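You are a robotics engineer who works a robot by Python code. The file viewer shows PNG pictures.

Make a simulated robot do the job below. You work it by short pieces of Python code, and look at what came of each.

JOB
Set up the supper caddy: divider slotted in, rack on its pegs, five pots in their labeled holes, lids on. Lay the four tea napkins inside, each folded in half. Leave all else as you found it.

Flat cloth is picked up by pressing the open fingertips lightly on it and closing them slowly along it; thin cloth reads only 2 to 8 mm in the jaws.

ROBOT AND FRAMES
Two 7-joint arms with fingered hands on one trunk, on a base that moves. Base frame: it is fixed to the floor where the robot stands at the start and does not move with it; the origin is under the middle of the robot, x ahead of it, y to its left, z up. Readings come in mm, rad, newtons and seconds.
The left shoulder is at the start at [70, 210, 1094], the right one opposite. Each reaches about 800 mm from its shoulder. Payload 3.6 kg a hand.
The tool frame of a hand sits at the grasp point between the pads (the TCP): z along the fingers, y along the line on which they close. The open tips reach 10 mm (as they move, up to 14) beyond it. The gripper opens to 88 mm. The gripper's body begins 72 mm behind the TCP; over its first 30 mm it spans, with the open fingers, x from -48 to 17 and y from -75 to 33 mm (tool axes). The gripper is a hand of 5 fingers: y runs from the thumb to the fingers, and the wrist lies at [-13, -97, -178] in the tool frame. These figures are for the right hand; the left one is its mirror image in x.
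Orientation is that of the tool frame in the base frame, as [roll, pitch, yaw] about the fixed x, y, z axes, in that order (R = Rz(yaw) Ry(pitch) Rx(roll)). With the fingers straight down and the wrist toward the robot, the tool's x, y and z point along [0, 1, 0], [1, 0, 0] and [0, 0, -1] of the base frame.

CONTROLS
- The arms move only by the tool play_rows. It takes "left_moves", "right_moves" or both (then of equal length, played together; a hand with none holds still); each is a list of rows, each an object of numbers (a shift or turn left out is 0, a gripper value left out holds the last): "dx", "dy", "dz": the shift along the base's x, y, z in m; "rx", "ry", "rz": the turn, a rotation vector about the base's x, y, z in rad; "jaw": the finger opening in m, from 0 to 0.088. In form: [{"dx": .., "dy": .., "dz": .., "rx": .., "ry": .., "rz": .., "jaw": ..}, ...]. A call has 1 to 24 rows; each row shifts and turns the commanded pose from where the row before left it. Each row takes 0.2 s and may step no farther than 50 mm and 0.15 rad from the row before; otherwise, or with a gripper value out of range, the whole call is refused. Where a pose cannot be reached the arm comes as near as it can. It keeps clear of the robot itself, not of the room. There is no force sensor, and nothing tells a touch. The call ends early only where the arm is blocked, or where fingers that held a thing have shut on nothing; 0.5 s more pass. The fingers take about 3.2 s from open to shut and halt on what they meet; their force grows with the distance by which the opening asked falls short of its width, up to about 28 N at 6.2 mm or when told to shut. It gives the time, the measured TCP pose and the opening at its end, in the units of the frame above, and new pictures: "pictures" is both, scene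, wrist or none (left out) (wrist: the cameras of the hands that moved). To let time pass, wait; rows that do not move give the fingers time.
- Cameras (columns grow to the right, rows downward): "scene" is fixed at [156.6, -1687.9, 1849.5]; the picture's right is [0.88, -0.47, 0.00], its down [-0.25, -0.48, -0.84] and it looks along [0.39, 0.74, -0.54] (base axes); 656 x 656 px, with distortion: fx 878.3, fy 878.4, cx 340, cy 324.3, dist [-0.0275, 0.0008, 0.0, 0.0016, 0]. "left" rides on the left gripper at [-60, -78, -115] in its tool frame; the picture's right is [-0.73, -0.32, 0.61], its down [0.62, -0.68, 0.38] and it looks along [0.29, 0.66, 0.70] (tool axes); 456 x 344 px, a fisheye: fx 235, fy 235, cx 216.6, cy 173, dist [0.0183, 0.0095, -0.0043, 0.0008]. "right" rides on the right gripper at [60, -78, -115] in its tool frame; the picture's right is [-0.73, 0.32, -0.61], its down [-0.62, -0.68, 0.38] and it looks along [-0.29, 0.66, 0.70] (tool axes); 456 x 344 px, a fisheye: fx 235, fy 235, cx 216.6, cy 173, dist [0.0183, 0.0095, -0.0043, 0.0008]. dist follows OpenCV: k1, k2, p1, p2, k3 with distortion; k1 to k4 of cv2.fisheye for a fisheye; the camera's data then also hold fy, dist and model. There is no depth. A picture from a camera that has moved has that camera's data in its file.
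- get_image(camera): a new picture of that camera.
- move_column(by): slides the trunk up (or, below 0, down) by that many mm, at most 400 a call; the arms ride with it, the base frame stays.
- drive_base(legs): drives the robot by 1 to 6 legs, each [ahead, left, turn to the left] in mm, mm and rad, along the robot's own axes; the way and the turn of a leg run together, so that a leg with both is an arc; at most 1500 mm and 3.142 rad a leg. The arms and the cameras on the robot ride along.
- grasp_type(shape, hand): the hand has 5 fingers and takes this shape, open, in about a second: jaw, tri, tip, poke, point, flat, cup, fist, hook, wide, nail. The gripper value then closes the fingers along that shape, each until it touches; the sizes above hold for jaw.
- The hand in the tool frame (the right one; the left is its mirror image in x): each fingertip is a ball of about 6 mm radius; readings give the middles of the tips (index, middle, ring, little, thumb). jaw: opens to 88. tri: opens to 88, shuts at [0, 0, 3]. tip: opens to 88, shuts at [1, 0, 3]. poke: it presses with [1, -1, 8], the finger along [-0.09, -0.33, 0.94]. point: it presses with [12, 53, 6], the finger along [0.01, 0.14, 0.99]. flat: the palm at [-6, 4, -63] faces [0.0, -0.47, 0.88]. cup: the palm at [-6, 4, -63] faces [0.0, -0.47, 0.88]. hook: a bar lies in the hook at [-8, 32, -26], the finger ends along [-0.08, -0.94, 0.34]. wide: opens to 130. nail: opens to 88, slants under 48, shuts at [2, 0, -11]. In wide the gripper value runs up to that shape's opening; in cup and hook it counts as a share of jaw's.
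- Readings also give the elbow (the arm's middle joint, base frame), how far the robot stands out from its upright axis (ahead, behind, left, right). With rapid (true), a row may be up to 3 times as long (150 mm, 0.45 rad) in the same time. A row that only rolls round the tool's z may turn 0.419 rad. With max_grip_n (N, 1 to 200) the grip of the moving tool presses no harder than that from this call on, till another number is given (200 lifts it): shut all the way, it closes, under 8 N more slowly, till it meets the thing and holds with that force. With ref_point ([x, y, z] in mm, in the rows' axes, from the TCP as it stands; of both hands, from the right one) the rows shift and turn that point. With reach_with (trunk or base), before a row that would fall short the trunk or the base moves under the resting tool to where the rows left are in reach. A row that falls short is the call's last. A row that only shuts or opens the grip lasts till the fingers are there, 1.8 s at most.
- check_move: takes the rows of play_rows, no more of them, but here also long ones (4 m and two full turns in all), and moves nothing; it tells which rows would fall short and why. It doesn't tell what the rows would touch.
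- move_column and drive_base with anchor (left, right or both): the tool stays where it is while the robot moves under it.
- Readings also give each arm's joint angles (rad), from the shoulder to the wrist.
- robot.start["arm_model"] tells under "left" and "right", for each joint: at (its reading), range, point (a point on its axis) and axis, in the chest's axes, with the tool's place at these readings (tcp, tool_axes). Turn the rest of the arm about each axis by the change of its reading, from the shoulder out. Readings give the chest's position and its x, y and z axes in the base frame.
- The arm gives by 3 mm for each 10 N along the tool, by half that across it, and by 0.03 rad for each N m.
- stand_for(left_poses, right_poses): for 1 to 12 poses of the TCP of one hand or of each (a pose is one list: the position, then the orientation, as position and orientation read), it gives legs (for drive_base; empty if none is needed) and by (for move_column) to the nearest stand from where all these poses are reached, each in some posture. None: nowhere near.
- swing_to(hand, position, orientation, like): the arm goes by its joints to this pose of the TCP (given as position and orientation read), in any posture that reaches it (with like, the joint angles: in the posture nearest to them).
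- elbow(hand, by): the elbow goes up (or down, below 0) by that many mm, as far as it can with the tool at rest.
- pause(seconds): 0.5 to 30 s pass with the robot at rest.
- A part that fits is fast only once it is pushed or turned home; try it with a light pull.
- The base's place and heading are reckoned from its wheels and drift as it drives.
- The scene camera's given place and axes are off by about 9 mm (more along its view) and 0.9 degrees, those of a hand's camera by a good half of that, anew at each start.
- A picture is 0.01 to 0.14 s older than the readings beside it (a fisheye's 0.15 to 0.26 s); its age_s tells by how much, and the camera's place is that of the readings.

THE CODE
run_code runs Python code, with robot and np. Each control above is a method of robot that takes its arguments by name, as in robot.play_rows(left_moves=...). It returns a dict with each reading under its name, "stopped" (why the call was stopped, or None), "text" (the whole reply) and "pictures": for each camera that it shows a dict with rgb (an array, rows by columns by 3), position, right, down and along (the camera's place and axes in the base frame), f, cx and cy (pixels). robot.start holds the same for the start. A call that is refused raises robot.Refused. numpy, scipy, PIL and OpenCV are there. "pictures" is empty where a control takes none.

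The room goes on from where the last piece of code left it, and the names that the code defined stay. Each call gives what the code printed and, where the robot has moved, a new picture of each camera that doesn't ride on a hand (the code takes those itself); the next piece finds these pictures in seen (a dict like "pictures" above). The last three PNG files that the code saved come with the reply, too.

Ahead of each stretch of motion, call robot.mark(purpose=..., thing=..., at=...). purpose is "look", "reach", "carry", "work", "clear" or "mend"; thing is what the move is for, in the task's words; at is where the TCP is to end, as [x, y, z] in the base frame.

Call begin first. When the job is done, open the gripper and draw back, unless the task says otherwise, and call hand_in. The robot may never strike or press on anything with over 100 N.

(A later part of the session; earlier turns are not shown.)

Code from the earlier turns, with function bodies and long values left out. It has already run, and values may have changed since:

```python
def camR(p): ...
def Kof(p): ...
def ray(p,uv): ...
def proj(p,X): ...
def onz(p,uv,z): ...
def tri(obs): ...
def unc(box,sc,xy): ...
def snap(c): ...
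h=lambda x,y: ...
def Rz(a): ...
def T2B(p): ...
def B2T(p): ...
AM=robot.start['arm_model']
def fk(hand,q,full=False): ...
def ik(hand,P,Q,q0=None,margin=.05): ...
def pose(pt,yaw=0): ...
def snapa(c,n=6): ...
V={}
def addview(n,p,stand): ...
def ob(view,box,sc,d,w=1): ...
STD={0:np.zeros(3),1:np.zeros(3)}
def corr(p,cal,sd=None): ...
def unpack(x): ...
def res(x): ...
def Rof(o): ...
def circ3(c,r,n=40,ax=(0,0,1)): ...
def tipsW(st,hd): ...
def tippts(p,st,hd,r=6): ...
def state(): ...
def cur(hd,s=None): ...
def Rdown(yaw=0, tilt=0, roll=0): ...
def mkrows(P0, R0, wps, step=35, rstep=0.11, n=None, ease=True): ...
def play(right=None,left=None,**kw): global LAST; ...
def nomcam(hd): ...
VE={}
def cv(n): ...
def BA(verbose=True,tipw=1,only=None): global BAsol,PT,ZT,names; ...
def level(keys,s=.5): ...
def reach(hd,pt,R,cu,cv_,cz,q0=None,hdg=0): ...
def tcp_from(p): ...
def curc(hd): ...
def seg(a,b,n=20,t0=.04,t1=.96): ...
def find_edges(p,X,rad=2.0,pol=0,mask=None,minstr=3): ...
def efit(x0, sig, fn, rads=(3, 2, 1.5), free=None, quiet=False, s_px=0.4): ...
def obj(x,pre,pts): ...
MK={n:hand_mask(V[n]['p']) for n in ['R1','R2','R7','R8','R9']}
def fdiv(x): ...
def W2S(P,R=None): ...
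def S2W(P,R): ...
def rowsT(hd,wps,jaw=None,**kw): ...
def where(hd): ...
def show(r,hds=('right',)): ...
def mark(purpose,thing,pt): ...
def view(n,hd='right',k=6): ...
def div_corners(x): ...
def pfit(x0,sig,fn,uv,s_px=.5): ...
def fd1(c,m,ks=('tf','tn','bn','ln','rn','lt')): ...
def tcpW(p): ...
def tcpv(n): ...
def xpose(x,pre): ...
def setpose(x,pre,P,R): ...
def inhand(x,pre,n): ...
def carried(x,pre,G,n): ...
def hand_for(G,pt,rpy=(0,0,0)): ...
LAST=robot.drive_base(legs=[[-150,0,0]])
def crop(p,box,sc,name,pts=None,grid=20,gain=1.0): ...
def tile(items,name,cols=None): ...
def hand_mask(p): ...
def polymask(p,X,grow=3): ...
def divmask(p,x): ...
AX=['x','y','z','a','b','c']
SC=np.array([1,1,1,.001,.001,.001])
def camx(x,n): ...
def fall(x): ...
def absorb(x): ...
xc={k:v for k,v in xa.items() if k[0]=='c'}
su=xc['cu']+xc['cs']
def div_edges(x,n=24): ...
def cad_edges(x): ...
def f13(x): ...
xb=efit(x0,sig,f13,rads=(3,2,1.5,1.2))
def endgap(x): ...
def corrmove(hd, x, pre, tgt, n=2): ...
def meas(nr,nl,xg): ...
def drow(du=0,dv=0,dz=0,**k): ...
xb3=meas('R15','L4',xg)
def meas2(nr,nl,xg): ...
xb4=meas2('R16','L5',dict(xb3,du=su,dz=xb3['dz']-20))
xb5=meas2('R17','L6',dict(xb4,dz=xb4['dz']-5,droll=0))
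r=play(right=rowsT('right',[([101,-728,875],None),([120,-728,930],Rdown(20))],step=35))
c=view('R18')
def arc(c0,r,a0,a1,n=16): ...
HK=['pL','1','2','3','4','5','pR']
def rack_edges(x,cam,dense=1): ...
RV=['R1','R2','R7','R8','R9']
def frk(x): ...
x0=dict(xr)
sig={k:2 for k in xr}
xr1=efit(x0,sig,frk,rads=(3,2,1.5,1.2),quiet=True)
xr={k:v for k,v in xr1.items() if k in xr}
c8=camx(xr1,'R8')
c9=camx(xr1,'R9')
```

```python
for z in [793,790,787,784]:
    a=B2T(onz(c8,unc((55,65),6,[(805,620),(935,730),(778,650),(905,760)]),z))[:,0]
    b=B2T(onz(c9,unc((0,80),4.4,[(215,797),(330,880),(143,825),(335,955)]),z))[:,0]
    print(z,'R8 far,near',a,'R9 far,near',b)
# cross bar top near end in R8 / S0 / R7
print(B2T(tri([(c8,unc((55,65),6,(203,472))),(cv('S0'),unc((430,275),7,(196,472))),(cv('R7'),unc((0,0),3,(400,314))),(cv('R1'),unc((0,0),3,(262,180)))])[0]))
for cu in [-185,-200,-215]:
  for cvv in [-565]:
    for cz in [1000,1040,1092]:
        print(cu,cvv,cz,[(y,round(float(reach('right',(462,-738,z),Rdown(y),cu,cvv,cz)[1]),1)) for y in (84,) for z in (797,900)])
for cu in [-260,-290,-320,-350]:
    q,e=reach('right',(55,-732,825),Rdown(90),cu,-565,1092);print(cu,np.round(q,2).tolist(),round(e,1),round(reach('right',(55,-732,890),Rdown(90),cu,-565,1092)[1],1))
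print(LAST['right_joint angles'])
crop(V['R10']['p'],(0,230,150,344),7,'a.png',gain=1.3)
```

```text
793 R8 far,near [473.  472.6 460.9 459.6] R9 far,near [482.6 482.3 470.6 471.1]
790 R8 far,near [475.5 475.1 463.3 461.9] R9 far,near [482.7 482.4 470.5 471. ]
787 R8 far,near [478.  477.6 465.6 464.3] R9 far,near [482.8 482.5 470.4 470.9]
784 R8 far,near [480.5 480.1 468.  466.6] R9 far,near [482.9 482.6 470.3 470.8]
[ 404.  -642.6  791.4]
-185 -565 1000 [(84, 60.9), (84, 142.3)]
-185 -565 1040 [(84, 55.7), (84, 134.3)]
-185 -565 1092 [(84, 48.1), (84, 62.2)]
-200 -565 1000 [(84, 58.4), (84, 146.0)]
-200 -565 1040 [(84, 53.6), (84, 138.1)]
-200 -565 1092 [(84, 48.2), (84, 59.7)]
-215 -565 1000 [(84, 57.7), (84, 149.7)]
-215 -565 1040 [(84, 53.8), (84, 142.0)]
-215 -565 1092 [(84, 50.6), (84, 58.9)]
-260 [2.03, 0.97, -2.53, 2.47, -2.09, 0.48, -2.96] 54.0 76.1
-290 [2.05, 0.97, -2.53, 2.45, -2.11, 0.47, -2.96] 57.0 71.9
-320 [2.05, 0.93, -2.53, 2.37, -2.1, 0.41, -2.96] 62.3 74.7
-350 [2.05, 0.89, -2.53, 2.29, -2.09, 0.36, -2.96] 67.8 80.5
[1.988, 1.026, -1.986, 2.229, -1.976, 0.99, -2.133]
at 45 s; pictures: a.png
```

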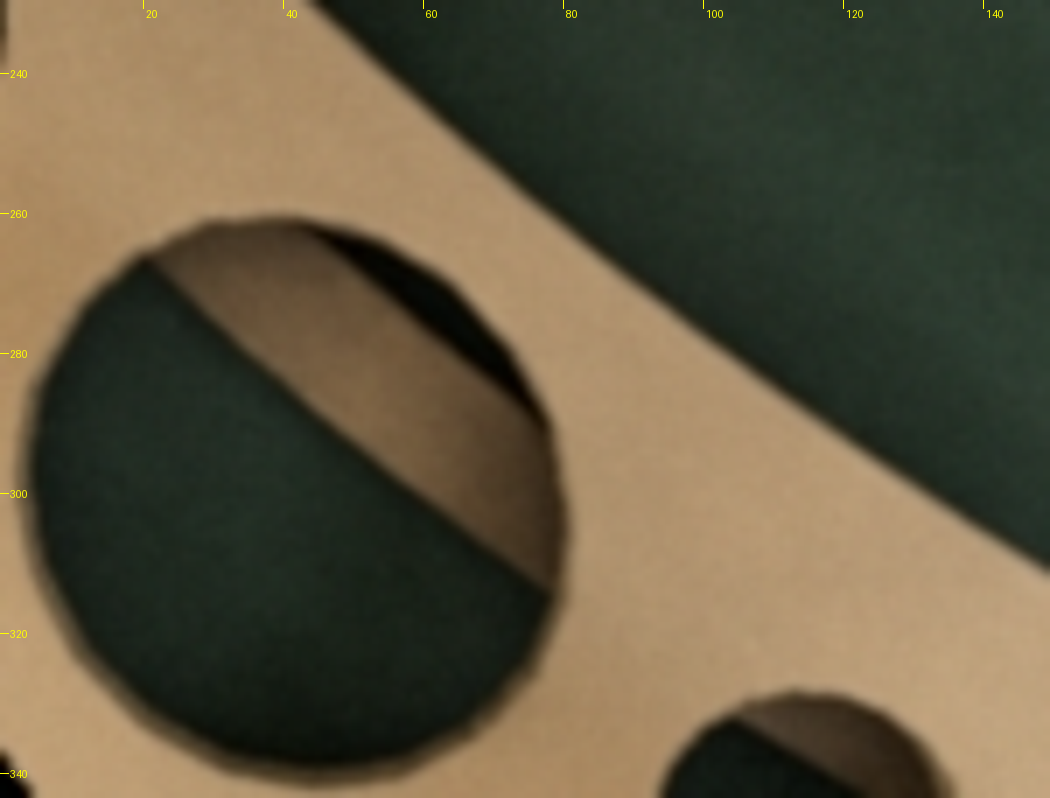

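```python
rng=np.random.default_rng(0)
def allik(hd,pt,R,cu,cvv,cz,hdg=0,n=14):
    rg=np.array(AM[hd]['range']);out=[]
    for i in range(n):
        q0=np.array(LAST[hd+'_joint angles']) if i==0 else rng.uniform(rg[:,0],rg[:,1])
        q,e=reach(hd,pt,R,cu,cvv,cz,q0,hdg)
        if e<1: out.append((i,np.round(q,1).tolist()))
    return out
print('right pick',allik('right',(462,-738,797),Rdown(84),-190,-565,1060))
print('right place',allik('right',(55,-732,825),Rdown(90),-300,-565,1092))
print('left pick',allik('left',(462,-738,797),Rdown(-96),-190,-650,1060))
print('left place',allik('left',(55,-732,825),Rdown(-90),-300,-650,1092))
for hdg in [15,25,35,45]:
    print(hdg,[round(float(reach('right',p,Rdown(y),cu,cvv,1092,None,hdg)[1])) for p,y,cu,cvv in [((462,-738,797),84,-230,-600),((462,-738,900),84,-230,-600),((55,-732,825),90,-350,-600),((55,-732,890),90,-350,-600)]])
for y in [40,50,60,70,80]: print(y,[round(float(reach('right',p,Rdown(y),cu,-565,1092)[1])) for p,cu in [((462,-738,797),-200),((55,-732,825),-330)]])
print(LAST['left_joint angles'])
```

```text
right pick [(1, [1.6, 0.2, -2.5, 0.4, 0.0, 1.2, 1.5]), (9, [1.4, 0.3, -1.3, 0.4, 1.9, -1.4, -1.4]), (10, [1.4, 0.3, -1.3, 0.4, 1.9, -1.4, -1.4]), (11, [1.4, 0.3, -1.6, 0.4, -0.9, 1.3, 1.7]), (13, [1.4, 0.3, -1.3, 0.4, -1.2, 1.4, 1.7])]
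right place [(5, [0.4, 1.0, -0.5, 2.2, 1.5, -1.4, -0.7]), (6, [2.1, 1.1, -2.5, 2.2, -1.1, 0.5, 2.2]), (10, [0.4, 1.0, -0.5, 2.2, 1.5, -1.4, -0.7]), (12, [1.7, 1.2, -2.1, 2.2, -1.3, 0.7, 2.3])]
left pick []
left place [(0, [1.7, 0.3, -2.0, 2.0, 1.4, -0.5, 0.2]), (3, [2.1, 0.0, -2.4, 2.0, -2.8, 0.0, -1.6]), (6, [2.0, 0.1, -2.3, 2.0, 1.5, -0.2, 0.3]), (8, [1.7, 0.3, -2.0, 2.0, -1.8, 0.6, -3.0]), (10, [2.1, 0.0, -2.4, 2.0, -1.0, -0.0, 2.9]), (12, [2.1, 0.0, -2.4, 2.0, -2.8, 0.0, -1.6]), (13, [2.0, 0.1, -2.3, 2.0, -1.7, 0.1, -2.8])]
15 [109, 125, 63, 75]
25 [109, 129, 80, 94]
35 [117, 143, 0, 0]
45 [0, 0, 0, 8]
40 [29, 0]
50 [51, 0]
60 [71, 0]
70 [90, 21]
80 [46, 43]
[2.232, 0.771, -2.051, 2.199, 1.29, -1.19, 1.478]
at 45 s; pictures: none, as the robot has not moved
```

```python
mark('reach','rack',[435,-742,797])
LAST=robot.grasp_type(shape='tip',hand='right');print(LAST['right_fingertips'])
LAST=robot.drive_base(legs=[[55,0,0]]);print(LAST['robot x, y, heading'],LAST['stopped'])
STD[4]=STD[3].copy();SN=4
r=play(right=rowsT('right',[([360,-738,915],Rdown(0)),([425,-742,865],Rdown(-5))],jaw=42,step=40))
print(r['right_fingertips'])
c=view('R19')
xr['rT']=6
x=dict(xr,ru=455,rv=-742,ryaw=-5)
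crop(c,(0,0,456,344),3,'a.png',gain=1.4,pts=proj(c,np.vstack(list(rack_edges(x,c).values()))))
```

```text
[[0.2, 49.4, 1.7], [-7.0, -3.3, -36.6], [-20.6, -6.4, -43.2], [-31.9, -6.8, -48.0], [-0.5, -49.5, 1.3]]
[390.7, -647.6, 0.386] None
right T [ 425.2 -741.4  864.9] rpy [-0.1, 0.28, -4.98] w 41.0 stop None t 50.3 chest 1090.5
[[0.1, 27.1, 3.7], [-6.5, -3.1, -40.7], [-20.9, -5.0, -46.4], [-30.8, -7.2, -51.3], [-0.7, -27.1, 1.6]]
at 50 s; pictures: scene, a.png
```

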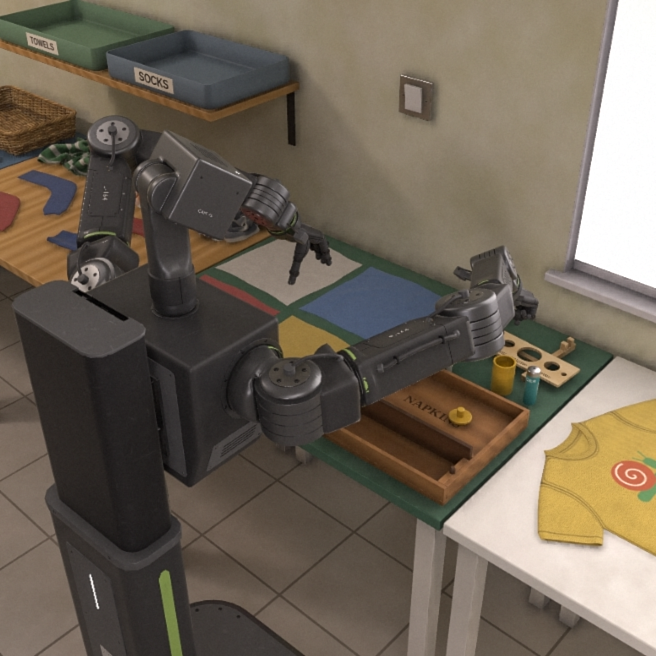

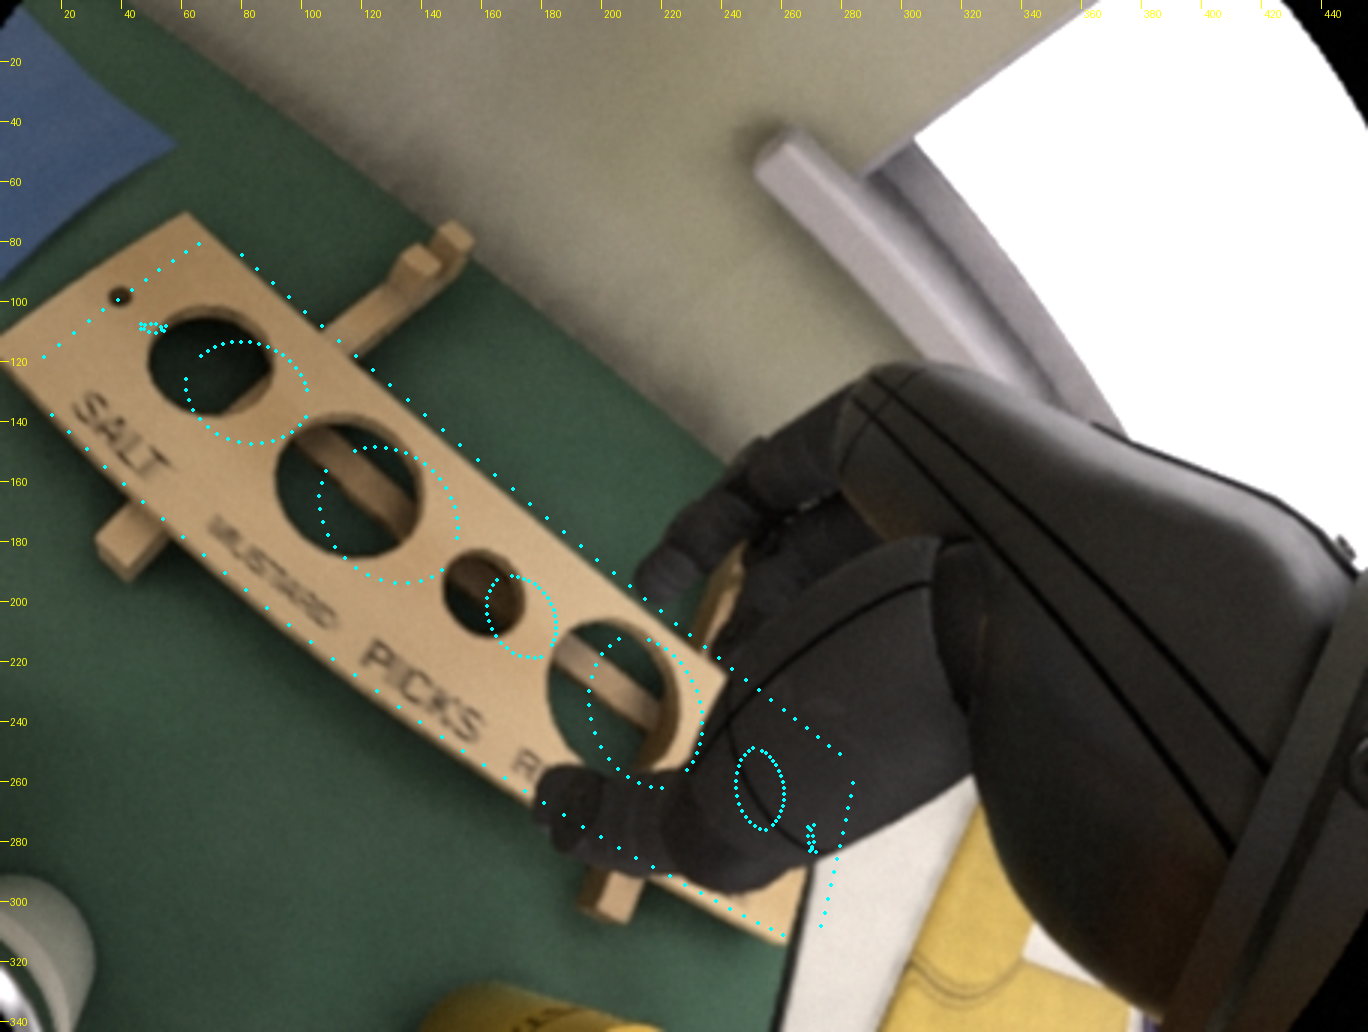

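```python
def rack_pts(x,ks): 
    d={k:((x['rpu'] if k[0]=='p' else x['rhu']),x['rv'+k],0) for k in HK};L,W=x['rL']/2,x['rW']/2
    d.update(fl=(W,L,0),nl=(-W,L,0),fr=(W,-L,0),nr=(-W,-L,0));return obj(x,'r',[d[k] for k in ks])
def frack(n,ks=None,mask=None):
    def f(x):
        c=camx(x,n) if n+'x' in x else cv(n);e=rack_edges(dict(x,rT=0),c)
        return [(c,e[k],0,MK[n] if mask is None else mask,k) for k in (ks or ['f','n','l','r']+['a'+k for k in HK])]
    return f
x=pfit(dict(xr,ru=455,rv=-730,ryaw=-5),dict(ru=20,rv=20,ryaw=5,rz=1),lambda y:proj(c,rack_pts(y,['fl','pL','1','2','3','4'])),unc((0,0),3,[(186,211),(120,296),(211,360),(350,485),(484,593),(613,698)]))
xr2=efit(x,dict(ru=3,rv=3,ryaw=2,rz=1),frack('R19'),rads=(2,1.5,1.2))
gp=obj(xr2,'r',[(-22.8,0.2,-3)])[0];gp=B2T(gp);print(gp)
tgt=gp+[0,0,2.3]
r=play(right=rowsT('right',[(tgt+[0,0,25],Rdown(xr2['ryaw']))],step=25))
c=view('R20')
xr3=efit(xr2,dict(ru=3,rv=3,ryaw=2,rz=1),frack('R20'),rads=(2.5,1.5,1.2))
crop(c,(60,130,330,344),4,'a.png',gain=1.4,pts=proj(c,np.vstack(list(rack_edges(xr3,c).values()))))
```

```text
{'ru': 452.59, 'rv': -727.36, 'ryaw': -6.08, 'rz': 796.56} [[0.2, 0.2], [-0.2, 0.1], [-0.0, -0.5], [-0.0, -0.4], [-0.5, 0.5], [0.7, -0.1]]
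ru=453.22(0.10) rv=-727.79(0.06) rz=796.93(0.13) ryaw=-5.77(0.05)
f:29 -0.03/0.13 | n:18 -0.04/0.40 | l:11 0.02/0.06 | r:4 0.10/0.06 | apL:6 0.36/0.11 | a1:16 -0.19/0.18 | a2:16 -0.12/0.09 | a3:16 0.25/0.12 | a4:11 -0.01/0.21 | a5:- | apR:-
[ 430.6 -725.3  793.9]
right T [ 430.6 -725.1  821.2] rpy [0.25, -0.1, -5.53] w 41.0 stop None t 51.5 chest 1090.5
ru=453.29(0.08) rv=-727.65(0.06) rz=796.73(0.09) ryaw=-5.54(0.04)
f:21 -0.18/0.11 | n:25 0.40/0.17 | l:12 0.19/0.07 | r:10 0.14/0.16 | apL:6 0.41/0.06 | a1:16 -0.31/0.16 | a2:16 -0.36/0.16 | a3:16 -0.02/0.07 | a4:8 0.17/0.19 | a5:- | apR:6 0.40/0.16
at 51 s; pictures: scene, a.png
```

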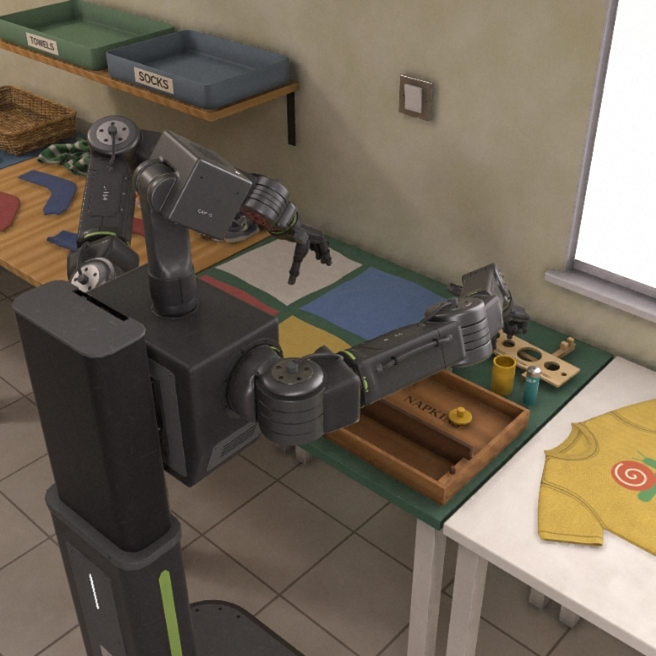

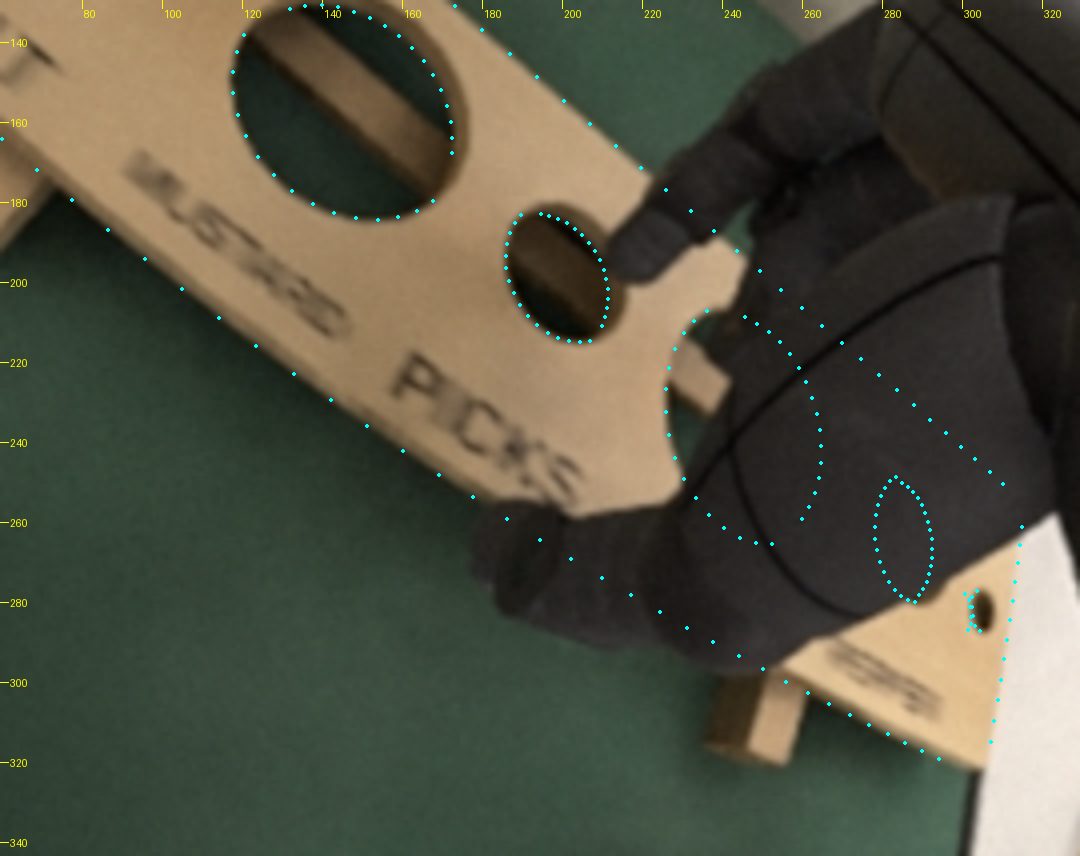

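```python
gp=B2T(obj(xr3,'r',[(-22.8,0.3,-3)])[0]);tgt=np.array([gp[0],gp[1],796.2])
r=play(right=rowsT('right',[(tgt,Rdown(xr3['ryaw']))],step=12))
c=view('R21');crop(c,(150,150,300,300),4.5,'a.png',gain=1.6)
r=play(right=[{'jaw':0.0}],max_grip_n=20);print(r['right_fingertips'])
c=view('R22')
sigr=dict(ru=3,rv=3,ryaw=3,rz=2,rroll=3,rpitch=3)
xr4=efit(dict(xr3,rroll=0,rpitch=0),sigr,frack('R22'),rads=(4,2.5,1.5,1.2))
crop(c,(0,0,456,344),2.5,'b.png',gain=1.4,pts=proj(c,np.vstack(list(rack_edges(xr4,c).values()))))
```

```text
right T [ 430.5 -724.8  796.1] rpy [-0.12, -0.4, -6.0] w 41.0 stop None t 53.3 chest 1090.5
right T [ 430.1 -725.2  795.9] rpy [-0.11, -0.38, -6.02] w 21.8 stop None t 55.0 chest 1090.5
[[-0.5, 17.8, 3.0], [-7.4, -3.6, -45.8], [-20.8, -5.9, -51.9], [-29.9, -6.4, -57.4], [0.6, -19.1, 1.8]]
ru=451.29(0.08) rv=-728.72(0.08) rz=797.30(0.09) ryaw=-6.58(0.05) rroll=0.04(0.05) rpitch=0.47(0.11)
f:20 0.10/0.10 | n:31 0.24/0.16 | l:12 0.03/0.07 | r:5 0.14/0.08 | apL:6 0.26/0.08 | a1:15 -0.45/0.18 | a2:16 -0.47/0.21 | a3:8 -0.14/0.15 | a4:- | a5:5 -0.25/0.12 | apR:6 0.48/0.20
at 55 s; pictures: scene, a.png, b.png
```

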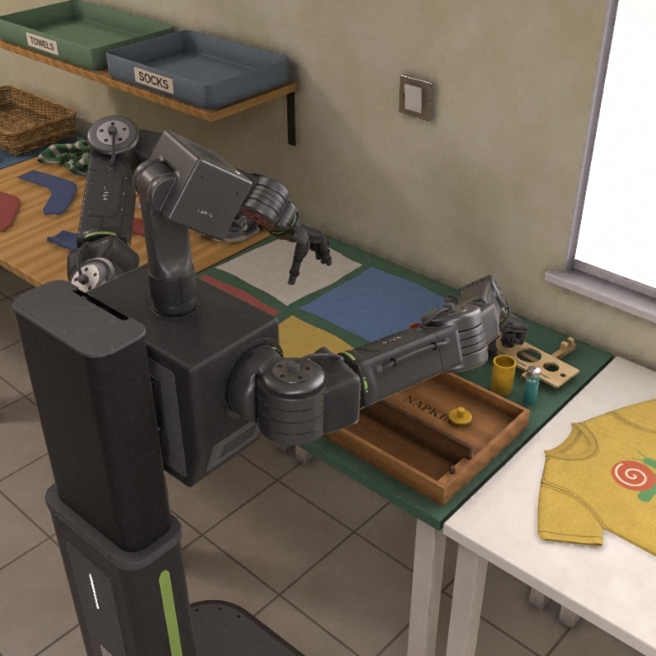

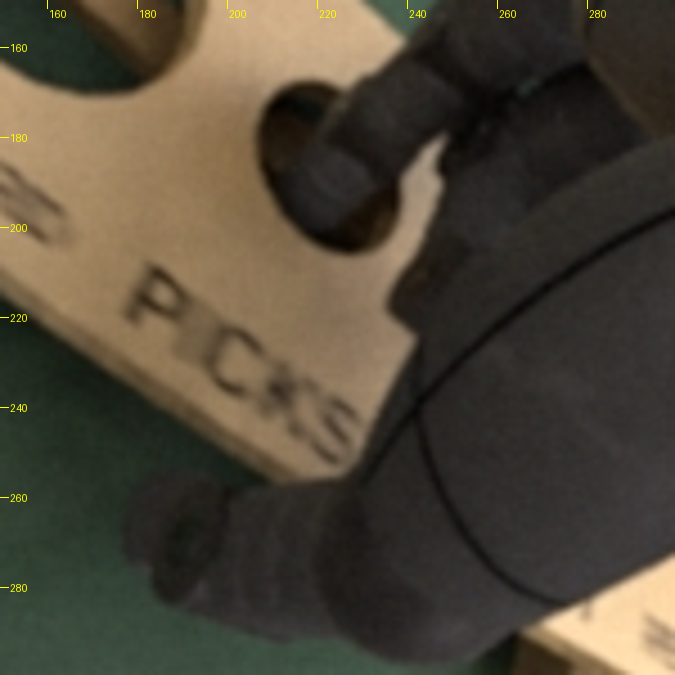

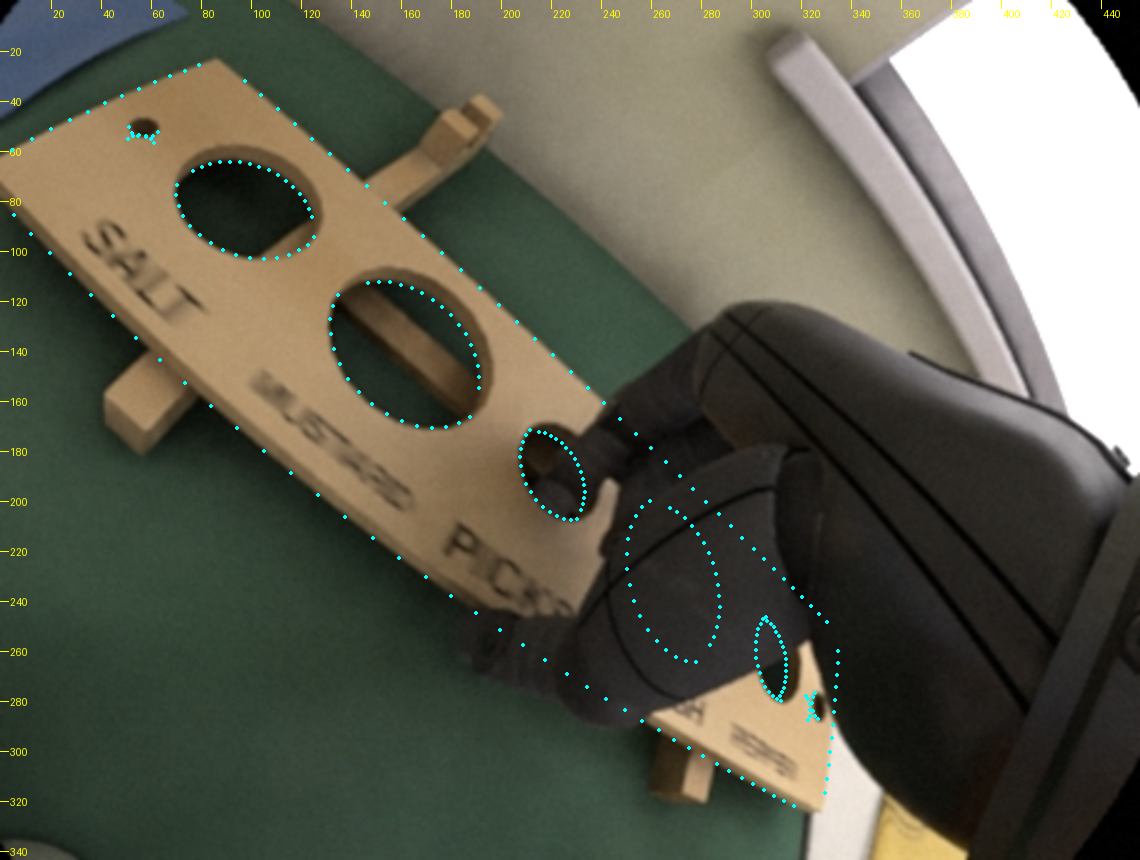

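```python
G=inhand(xr4,'r','R22')
mark('carry','rack',[26,-732,822])
r=play(right=[{'dz':.004},{'dz':.008},{'dz':.008},{'dz':.005}])
c=view('R23');x=carried(xr4,'r',G,'R23')
xr5=efit(x,sigr,frack('R23'),rads=(5,3,1.5,1.2));print({k:round(float(x[k]),2) for k in sigr})
crop(c,(0,0,456,344),2.5,'b.png',gain=1.4,pts=proj(c,np.vstack(list(rack_edges(xr5,c).values()))))
```

```text
right T [ 430.5 -725.3  821.3] rpy [-0.13, -0.42, -5.99] w 21.8 stop None t 56.3 chest 1090.5
ru=451.88(0.12) rv=-728.12(0.09) rz=822.61(0.17) ryaw=-5.98(0.06) rroll=-1.32(0.08) rpitch=0.44(0.13)
f:21 0.09/0.07 | n:30 0.19/0.22 | l:11 0.10/0.13 | r:2 -0.44/0.86 | apL:6 0.40/0.07 | a1:16 -0.35/0.19 | a2:16 -0.58/0.26 | a3:8 -0.16/0.13 | a4:- | a5:3 -0.14/0.34 | apR:4 0.42/0.31
{'ru': 451.72, 'rv': -728.74, 'ryaw': -6.55, 'rz': 822.69, 'rroll': 0.02, 'rpitch': 0.43}
at 56 s; pictures: scene, b.png
```

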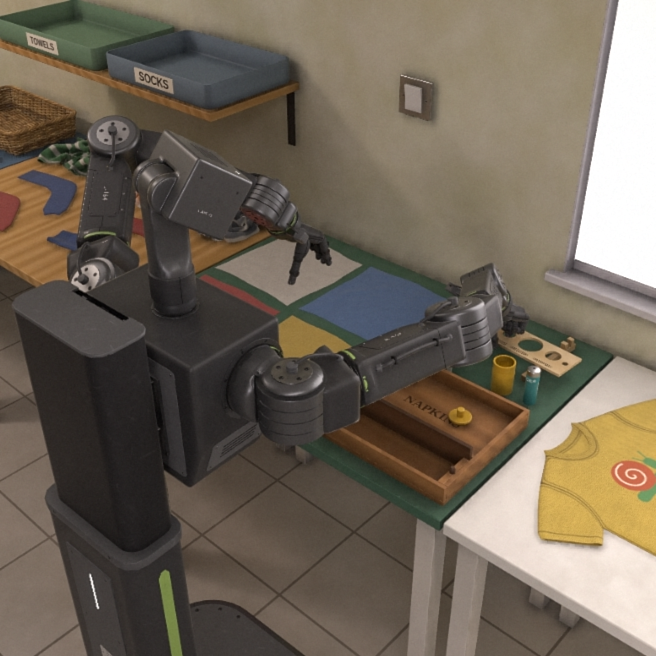

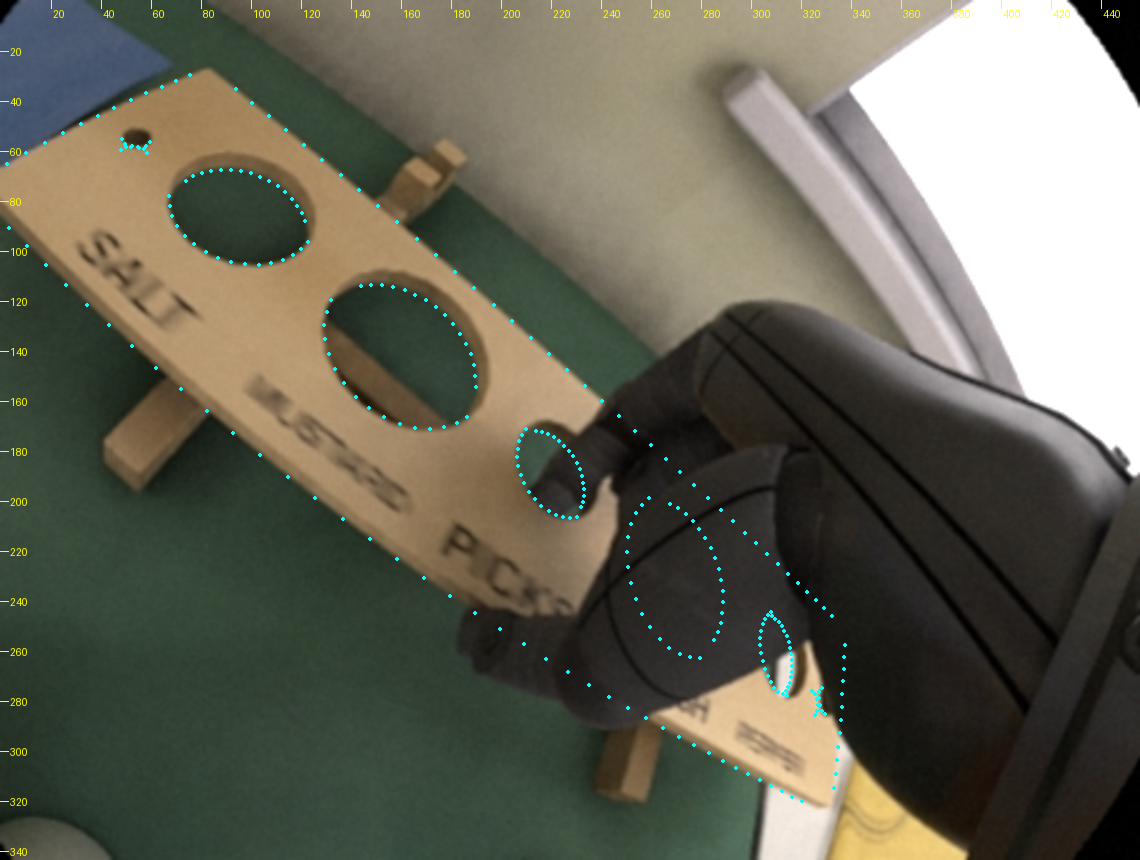

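```python
G=inhand(xr5,'r','R23')
pt,Rh=hand_for(G,[142,-732,890],(0,0,-.2));print(pt)
r=play(right=rowsT('right',[([430,-725,880],None),([400,-727,905],Rh),([200,-730,905],Rh),(pt,Rh)],step=32))
LAST=robot.drive_base(legs=[[-92,0,0]]);print(LAST['robot x, y, heading'],LAST['stopped'])
STD[5]=STD[4].copy();SN=5;show(LAST)
c=view('R24');cl=view('L7','left');x=carried(xr5,'r',G,'R24')
xr6=efit(x,sigr,frack('R24'),rads=(5,3,1.5,1.2));print({k:round(float(x[k]),2) for k in sigr})
crop(c,(0,0,456,344),3,'b.png',gain=1.4,pts=proj(c,np.vstack(list(rack_edges(xr6,c).values())+[v for k,v in cad_edges(xc).items() if k in('of','if','oL','iL','on','oR')])))
```

```text
[ 120.5 -731.3  888.5]
right T [ 119.9 -731.6  888.7] rpy [1.23, -0.79, -0.18] w 21.8 stop None t 59.6 chest 1091.3
[302.7, -677.4, 0.387] None
right T [  28.8 -731.2  888.6] rpy [1.23, -0.69, -0.17] w 21.8 stop None t 61.4 chest 1091.3
ru=50.27(0.16) rv=-731.79(0.08) rz=889.91(0.15) ryaw=1.29(0.08) rroll=-0.06(0.07) rpitch=0.23(0.13)
f:21 0.07/0.14 | n:15 0.46/0.23 | l:11 0.02/0.16 | r:2 0.24/0.19 | apL:6 0.40/0.38 | a1:16 -0.44/0.25 | a2:16 -0.34/0.17 | a3:9 -0.13/0.19 | a4:- | a5:5 -0.22/0.43 | apR:2 0.62/0.06
{'ru': 50.38, 'rv': -731.92, 'ryaw': -0.14, 'rz': 889.97, 'rroll': 0.03, 'rpitch': 0.17}
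at 61 s; pictures: scene, b.png
```

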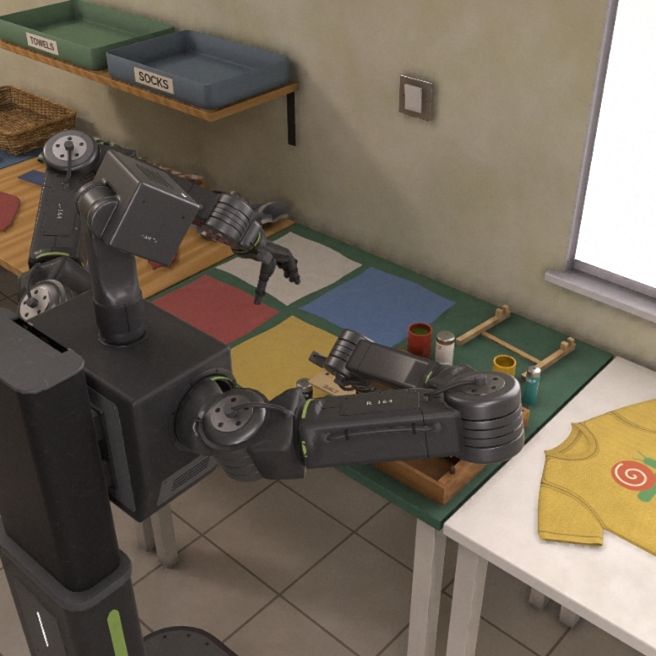

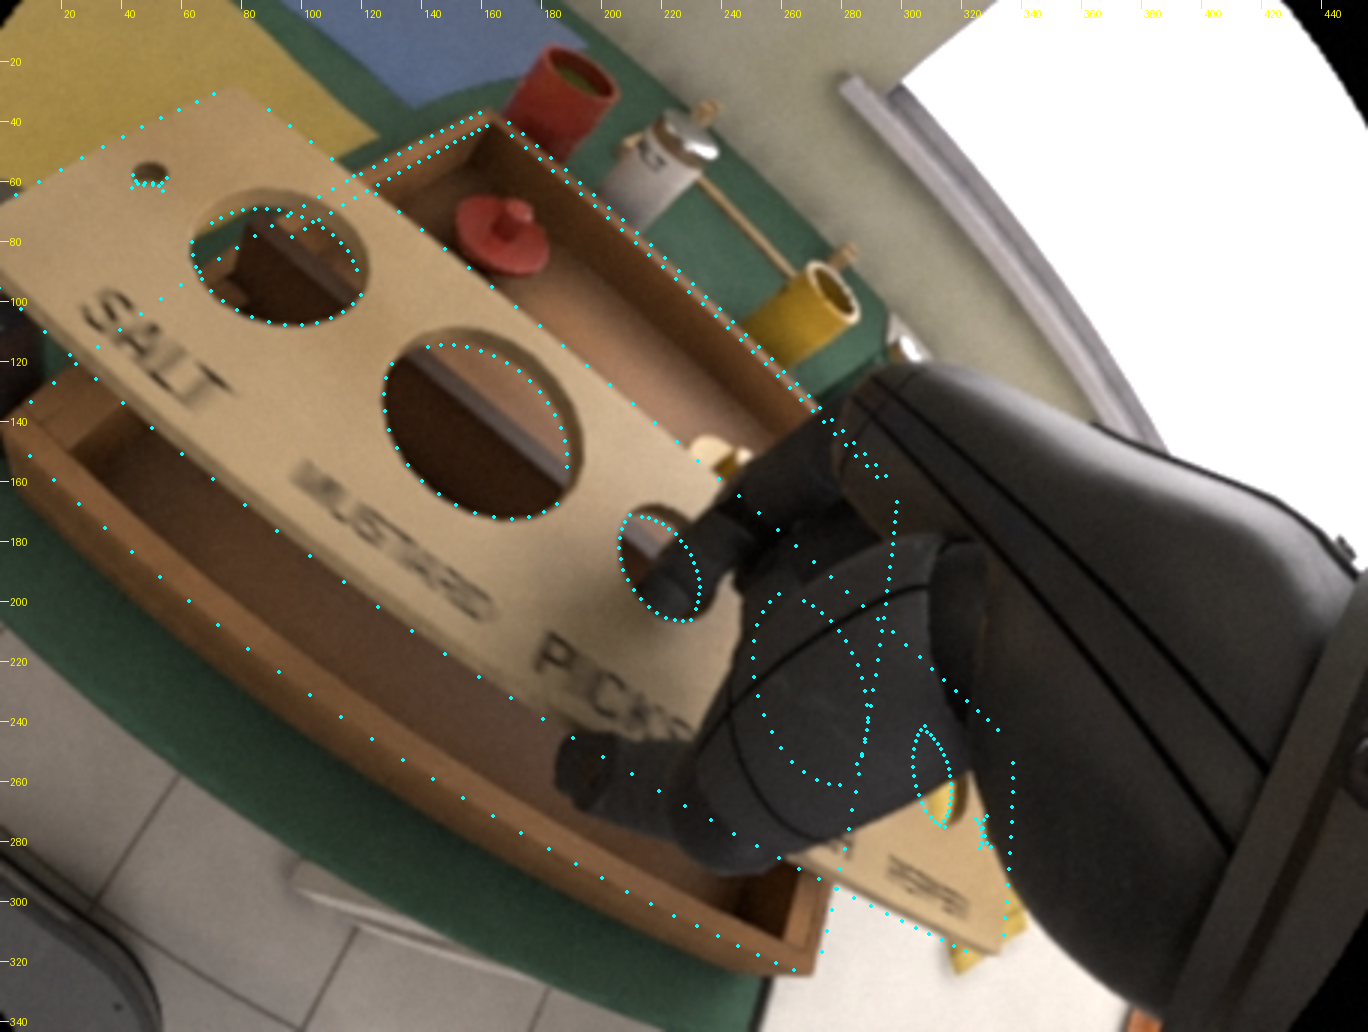

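```python
def rackmask(p,x,grow=3):
    L,W=x['rL']/2,x['rW']/2;m=0
    for z in(0,-6):
        X=np.vstack([seg((W,L,z),(W,-L,z),20,0,1),seg((W,-L,z),(-W,-L,z),5,0,1),seg((-W,-L,z),(-W,L,z),20,0,1),seg((-W,L,z),(W,L,z),5,0,1)])
        m=m|polymask(p,obj(x,'r',X),grow)
    return m>0
ce1=cad_edges
def cad_edges(x):
    e=ce1(x);L,W=x['cL']/2,x['cW']/2
    e['bn']=obj(x,'c',seg((-W,L,-38),(-W,-L,-38),30));return e
M24=MK['R24']|rackmask(cv('R24'),xr6)
def regi(spec,rads=(5,3,2,1.2),extra=None,x0e=None,sige=None,quiet=False):
    # spec: list of (view, caddy edges, mask)
    def f(x):
        e=cad_edges(x);o=[]
        for n,ks,m in spec:
            c=camx(x,n);o+=[(c,e[k],0,m,n+k) for k in ks]
        return o+(extra(x) if extra else [])
    x0=dict(xc);sig={}
    for k,s_ in zip('xyc',[4,4,6]): x0['st%d%s'%(SN,k)]=0;sig['st%d%s'%(SN,k)]=s_
    for n,_,_ in spec:
        for k,s_ in zip(AX,[.5,.5,.5,1.2,1.2,1.2] if n[0]=='R' else [1.5,1.5,1.5,3,3,3]): x0[n+k]=0;sig[n+k]=s_
    if x0e: x0.update(x0e);sig.update(sige)
    x=efit(x0,sig,f,rads=rads,quiet=quiet);absorb(x);return x
x=regi([('R24',['of','if','oL','iL','on','in','oR','gL'],M24)])
for n,x_ in [('L2',xb)]: VE[n]=np.array([x_[n+k] for k in AX])*SC*.3
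# pegs
obsL=[(cv('R3'),(68.8,30.6)),(cv('L2'),(451.9,207.3)),(cv('S0'),unc((285,365),12,(515,405)))]
obsR=[(cv('R1'),(52.7,320.6)),(cv('R2'),unc((0,0),3,(532,1012))),(cv('S0'),unc((400,420),10,(526,470)))]
for o in(obsL,obsR): X,e=tri(o);print(B2T(X),e)
def peg_pts(x,h_=13):
    return np.vstack([obj(x,'c',circ3((x['pu'],sd*x['pv'],z),rr,16)) for sd,r0 in((1,3.3),(-1,4.8)) for z,rr in((0,r0),(h_,r0-1.5))])
xc.update(pu=-95.5,pv=138.9)
E=peg_pts(xc)
tile([(cv(n),b_,10,proj(cv(n),E),1.6) for n,b_ in [('R3',(48,17,88,57)),('L2',(416,190,456,230)),('R18',(0,140,40,180)),('R1',(33,300,73,340)),('R2',(155,304,195,344)),('S0',(432,450,472,490))]],'a.png',3)
crop(cv('L7'),(256,30,456,300),3.5,'b.png',gain=1.4)
```

```text
st5x=0.56(0.67) st5y=-1.02(0.81) st5c=-0.61(1.36) R24x=0.33(0.55) R24y=-0.18(0.52) R24z=-0.37(0.51) R24a=0.07(0.92) R24b=0.32(1.05) R24c=-0.12(1.04)
R24of:24 0.14/0.05 | R24if:24 -0.08/0.08 | R24oL:13 -0.02/0.15 | R24iL:12 -0.08/0.10 | R24on:29 0.31/0.17 | R24in:30 -0.32/0.18 | R24oR:3 0.15/0.04 | R24gL:2 0.05/0.05
[  50.5 -591.8  829.7] [0.9, 0.6, 1.1]
[  48.5 -869.4  829.4] [2.2, 1.9, 1.1]
at 61 s; pictures: a.png, b.png
```

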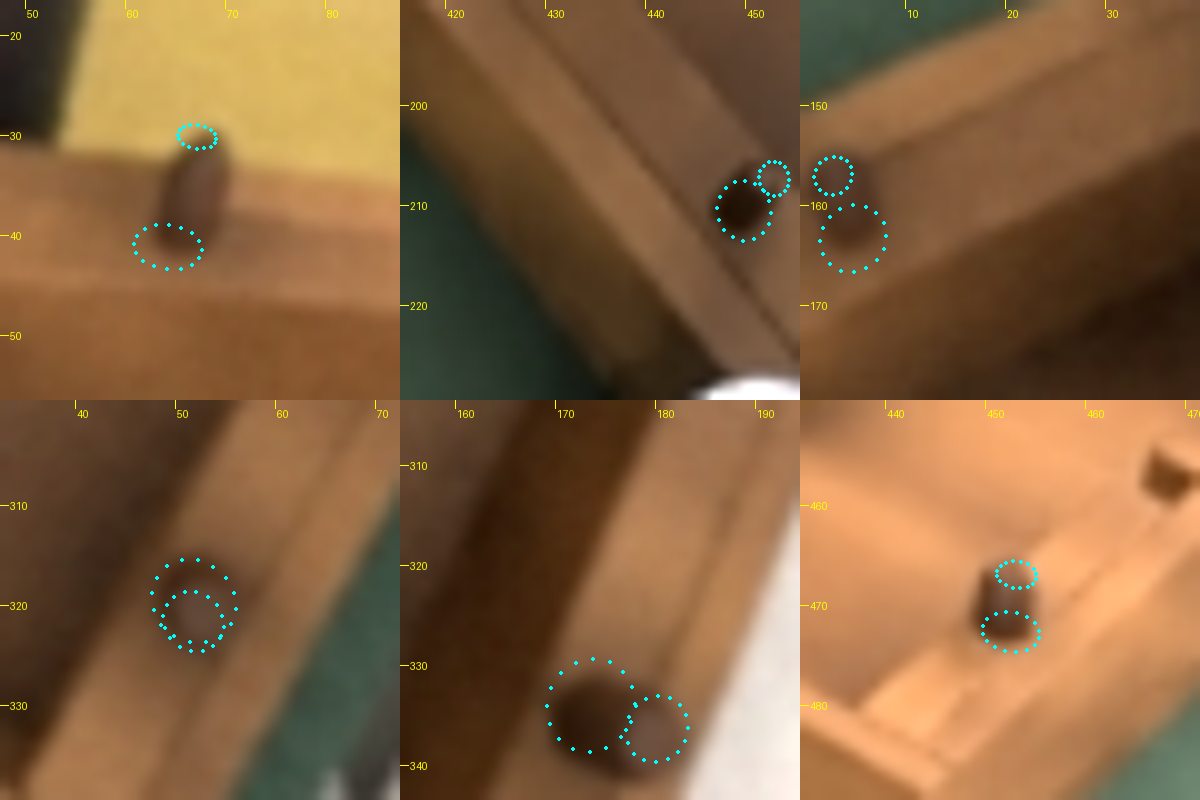

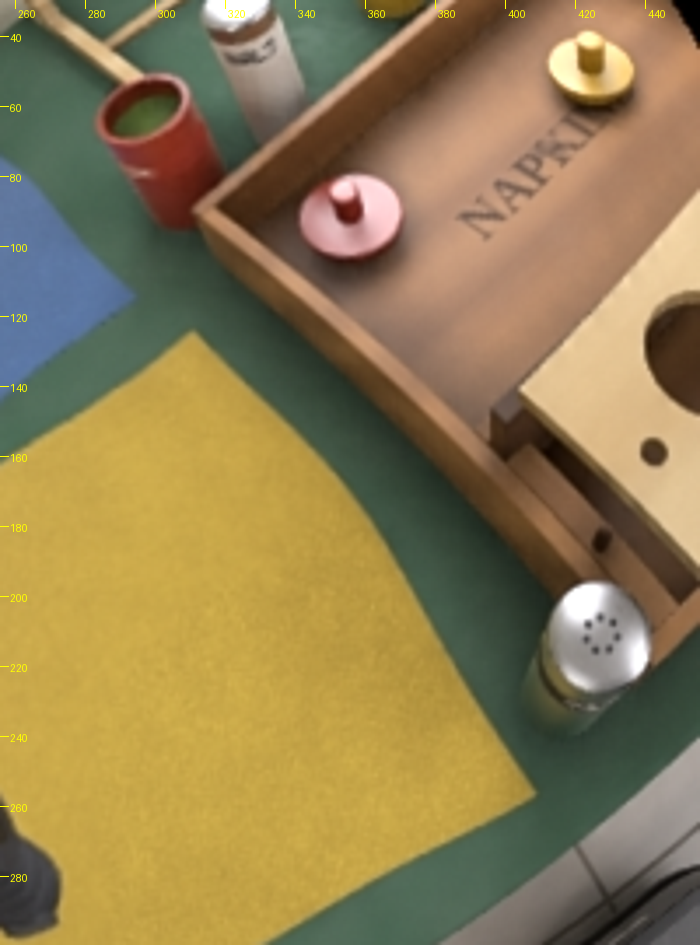

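```python
c=cv('R24');xr6=efit(dict(xr6),sigr,frack('R24'),rads=(2.5,1.5,1.2),quiet=True)
TG=[49.3,-732.0]
r=play(right=corrmove('right',xr6,'r',TG+[840,0,0,-.35],n=4))
def measr(nr,nl,xg):
    c=view(nr);cl=view(nl,'left');MD=MK[nr]|rackmask(c,xg);ML=rackmask(cl,xg)|polymask(cl,T2B(circ3((25,-553,850),22)))
    def f(x):
        e=cad_edges(x);c=camx(x,nr);cl=camx(x,nl);d=rack_edges(dict(x,rT=0),c);dl=rack_edges(dict(x,rT=0),cl)
        o=[(c,e[k],0,MD,k) for k in ['of','if','oL','iL','on','in','oR']]
        o+=[(c,d[k],0,MK[nr],k) for k in ['f','n','l','r']+['a'+k for k in HK]]
        o+=[(cl,e[k],0,ML,'L'+k) for k in ['of','if','iL','oL']]+[(cl,dl[k],0,None,'L'+k) for k in ['f','a1','apL','bpL','l']]
        return o
    x0=dict(xc);x0.update({k:v for k,v in xg.items() if k[0]=='r'});sig=dict(sigr)
    for k,s_ in zip(AX,[.7,.7,.7,1.5,1.5,1.5]): x0[nr+k]=0;sig[nr+k]=s_
    for k,s_ in zip(AX,[2,2,2,4,4,4]): x0[nl+k]=0;sig[nl+k]=s_
    x=efit(x0,sig,f,rads=(4,2.5,1.5,1.2));print('peg holes',B2T(rack_pts(x,['pL','pR'])))
    c=camx(x,nr);cl=camx(x,nl)
    tile([(c,(0,20,100,120),6,None,1.6),(c,(250,244,350,344),6,None,1.6),(cl,(376,130,456,230),6,proj(cl,np.vstack([q[1] for q in f(x) if q[4][0]=='L']+[peg_pts(xc,11)[:32]])),1.6)],'a.png',3)
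    return x
xg=dict(xr6,ru=TG[0],rv=TG[1],rz=840,rroll=0,rpitch=0,ryaw=-.35)
xr7=measr('R25','L8',xg)
```

```text
right T [  27.8 -730.4  838. ] rpy [1.17, -0.9, -2.05] w 21.4 stop None t 63.4 chest 1091.3
ru=49.69(0.20) rv=-732.56(0.19) rz=838.93(0.35) ryaw=-1.64(0.10) rroll=-0.06(0.09) rpitch=-0.66(0.20) R25x=-0.70(0.34) R25y=0.84(0.27) R25z=-0.39(0.30) R25a=-0.73(1.21) R25b=-0.88(0.99) R25c=-0.28(0.84) L8x=-0.63(1.20) L8y=1.65(0.66) L8z=-4.70(0.77) L8a=0.74(1.97) L8b=1.32(2.99) L8c=0.32(1.34)
of:22 0.25/0.13 | if:25 -0.24/0.08 | oL:16 0.02/0.07 | iL:18 -0.03/0.16 | on:20 -0.02/0.21 | in:- | oR:- | f:13 0.20/0.60 | n:15 0.18/0.67 | l:10 -0.02/0.45 | r:2 0.04/0.08 | apL:1 0.13/0.00 | a1:4 0.25/0.45 | a2:16 -0.01/0.17 | a3:7 -0.26/0.52 | a4:- | a5:1 0.12/0.00 | apR:2 -0.20/0.53 | Lof:29 -0.12/0.06 | Lif:30 0.14/0.05 | LiL:20 0.23/0.08 | LoL:25 -0.22/0.12 | Lf:12 -0.09/0.52 | La1:14 0.03/0.27 | LapL:6 0.35/0.37 | LbpL:6 0.01/0.50 | Ll:11 0.10/0.37
peg holes [[  53.7 -593.2  838.8]
 [  45.8 -870.9  839.1]]
at 63 s; pictures: scene, a.png
```

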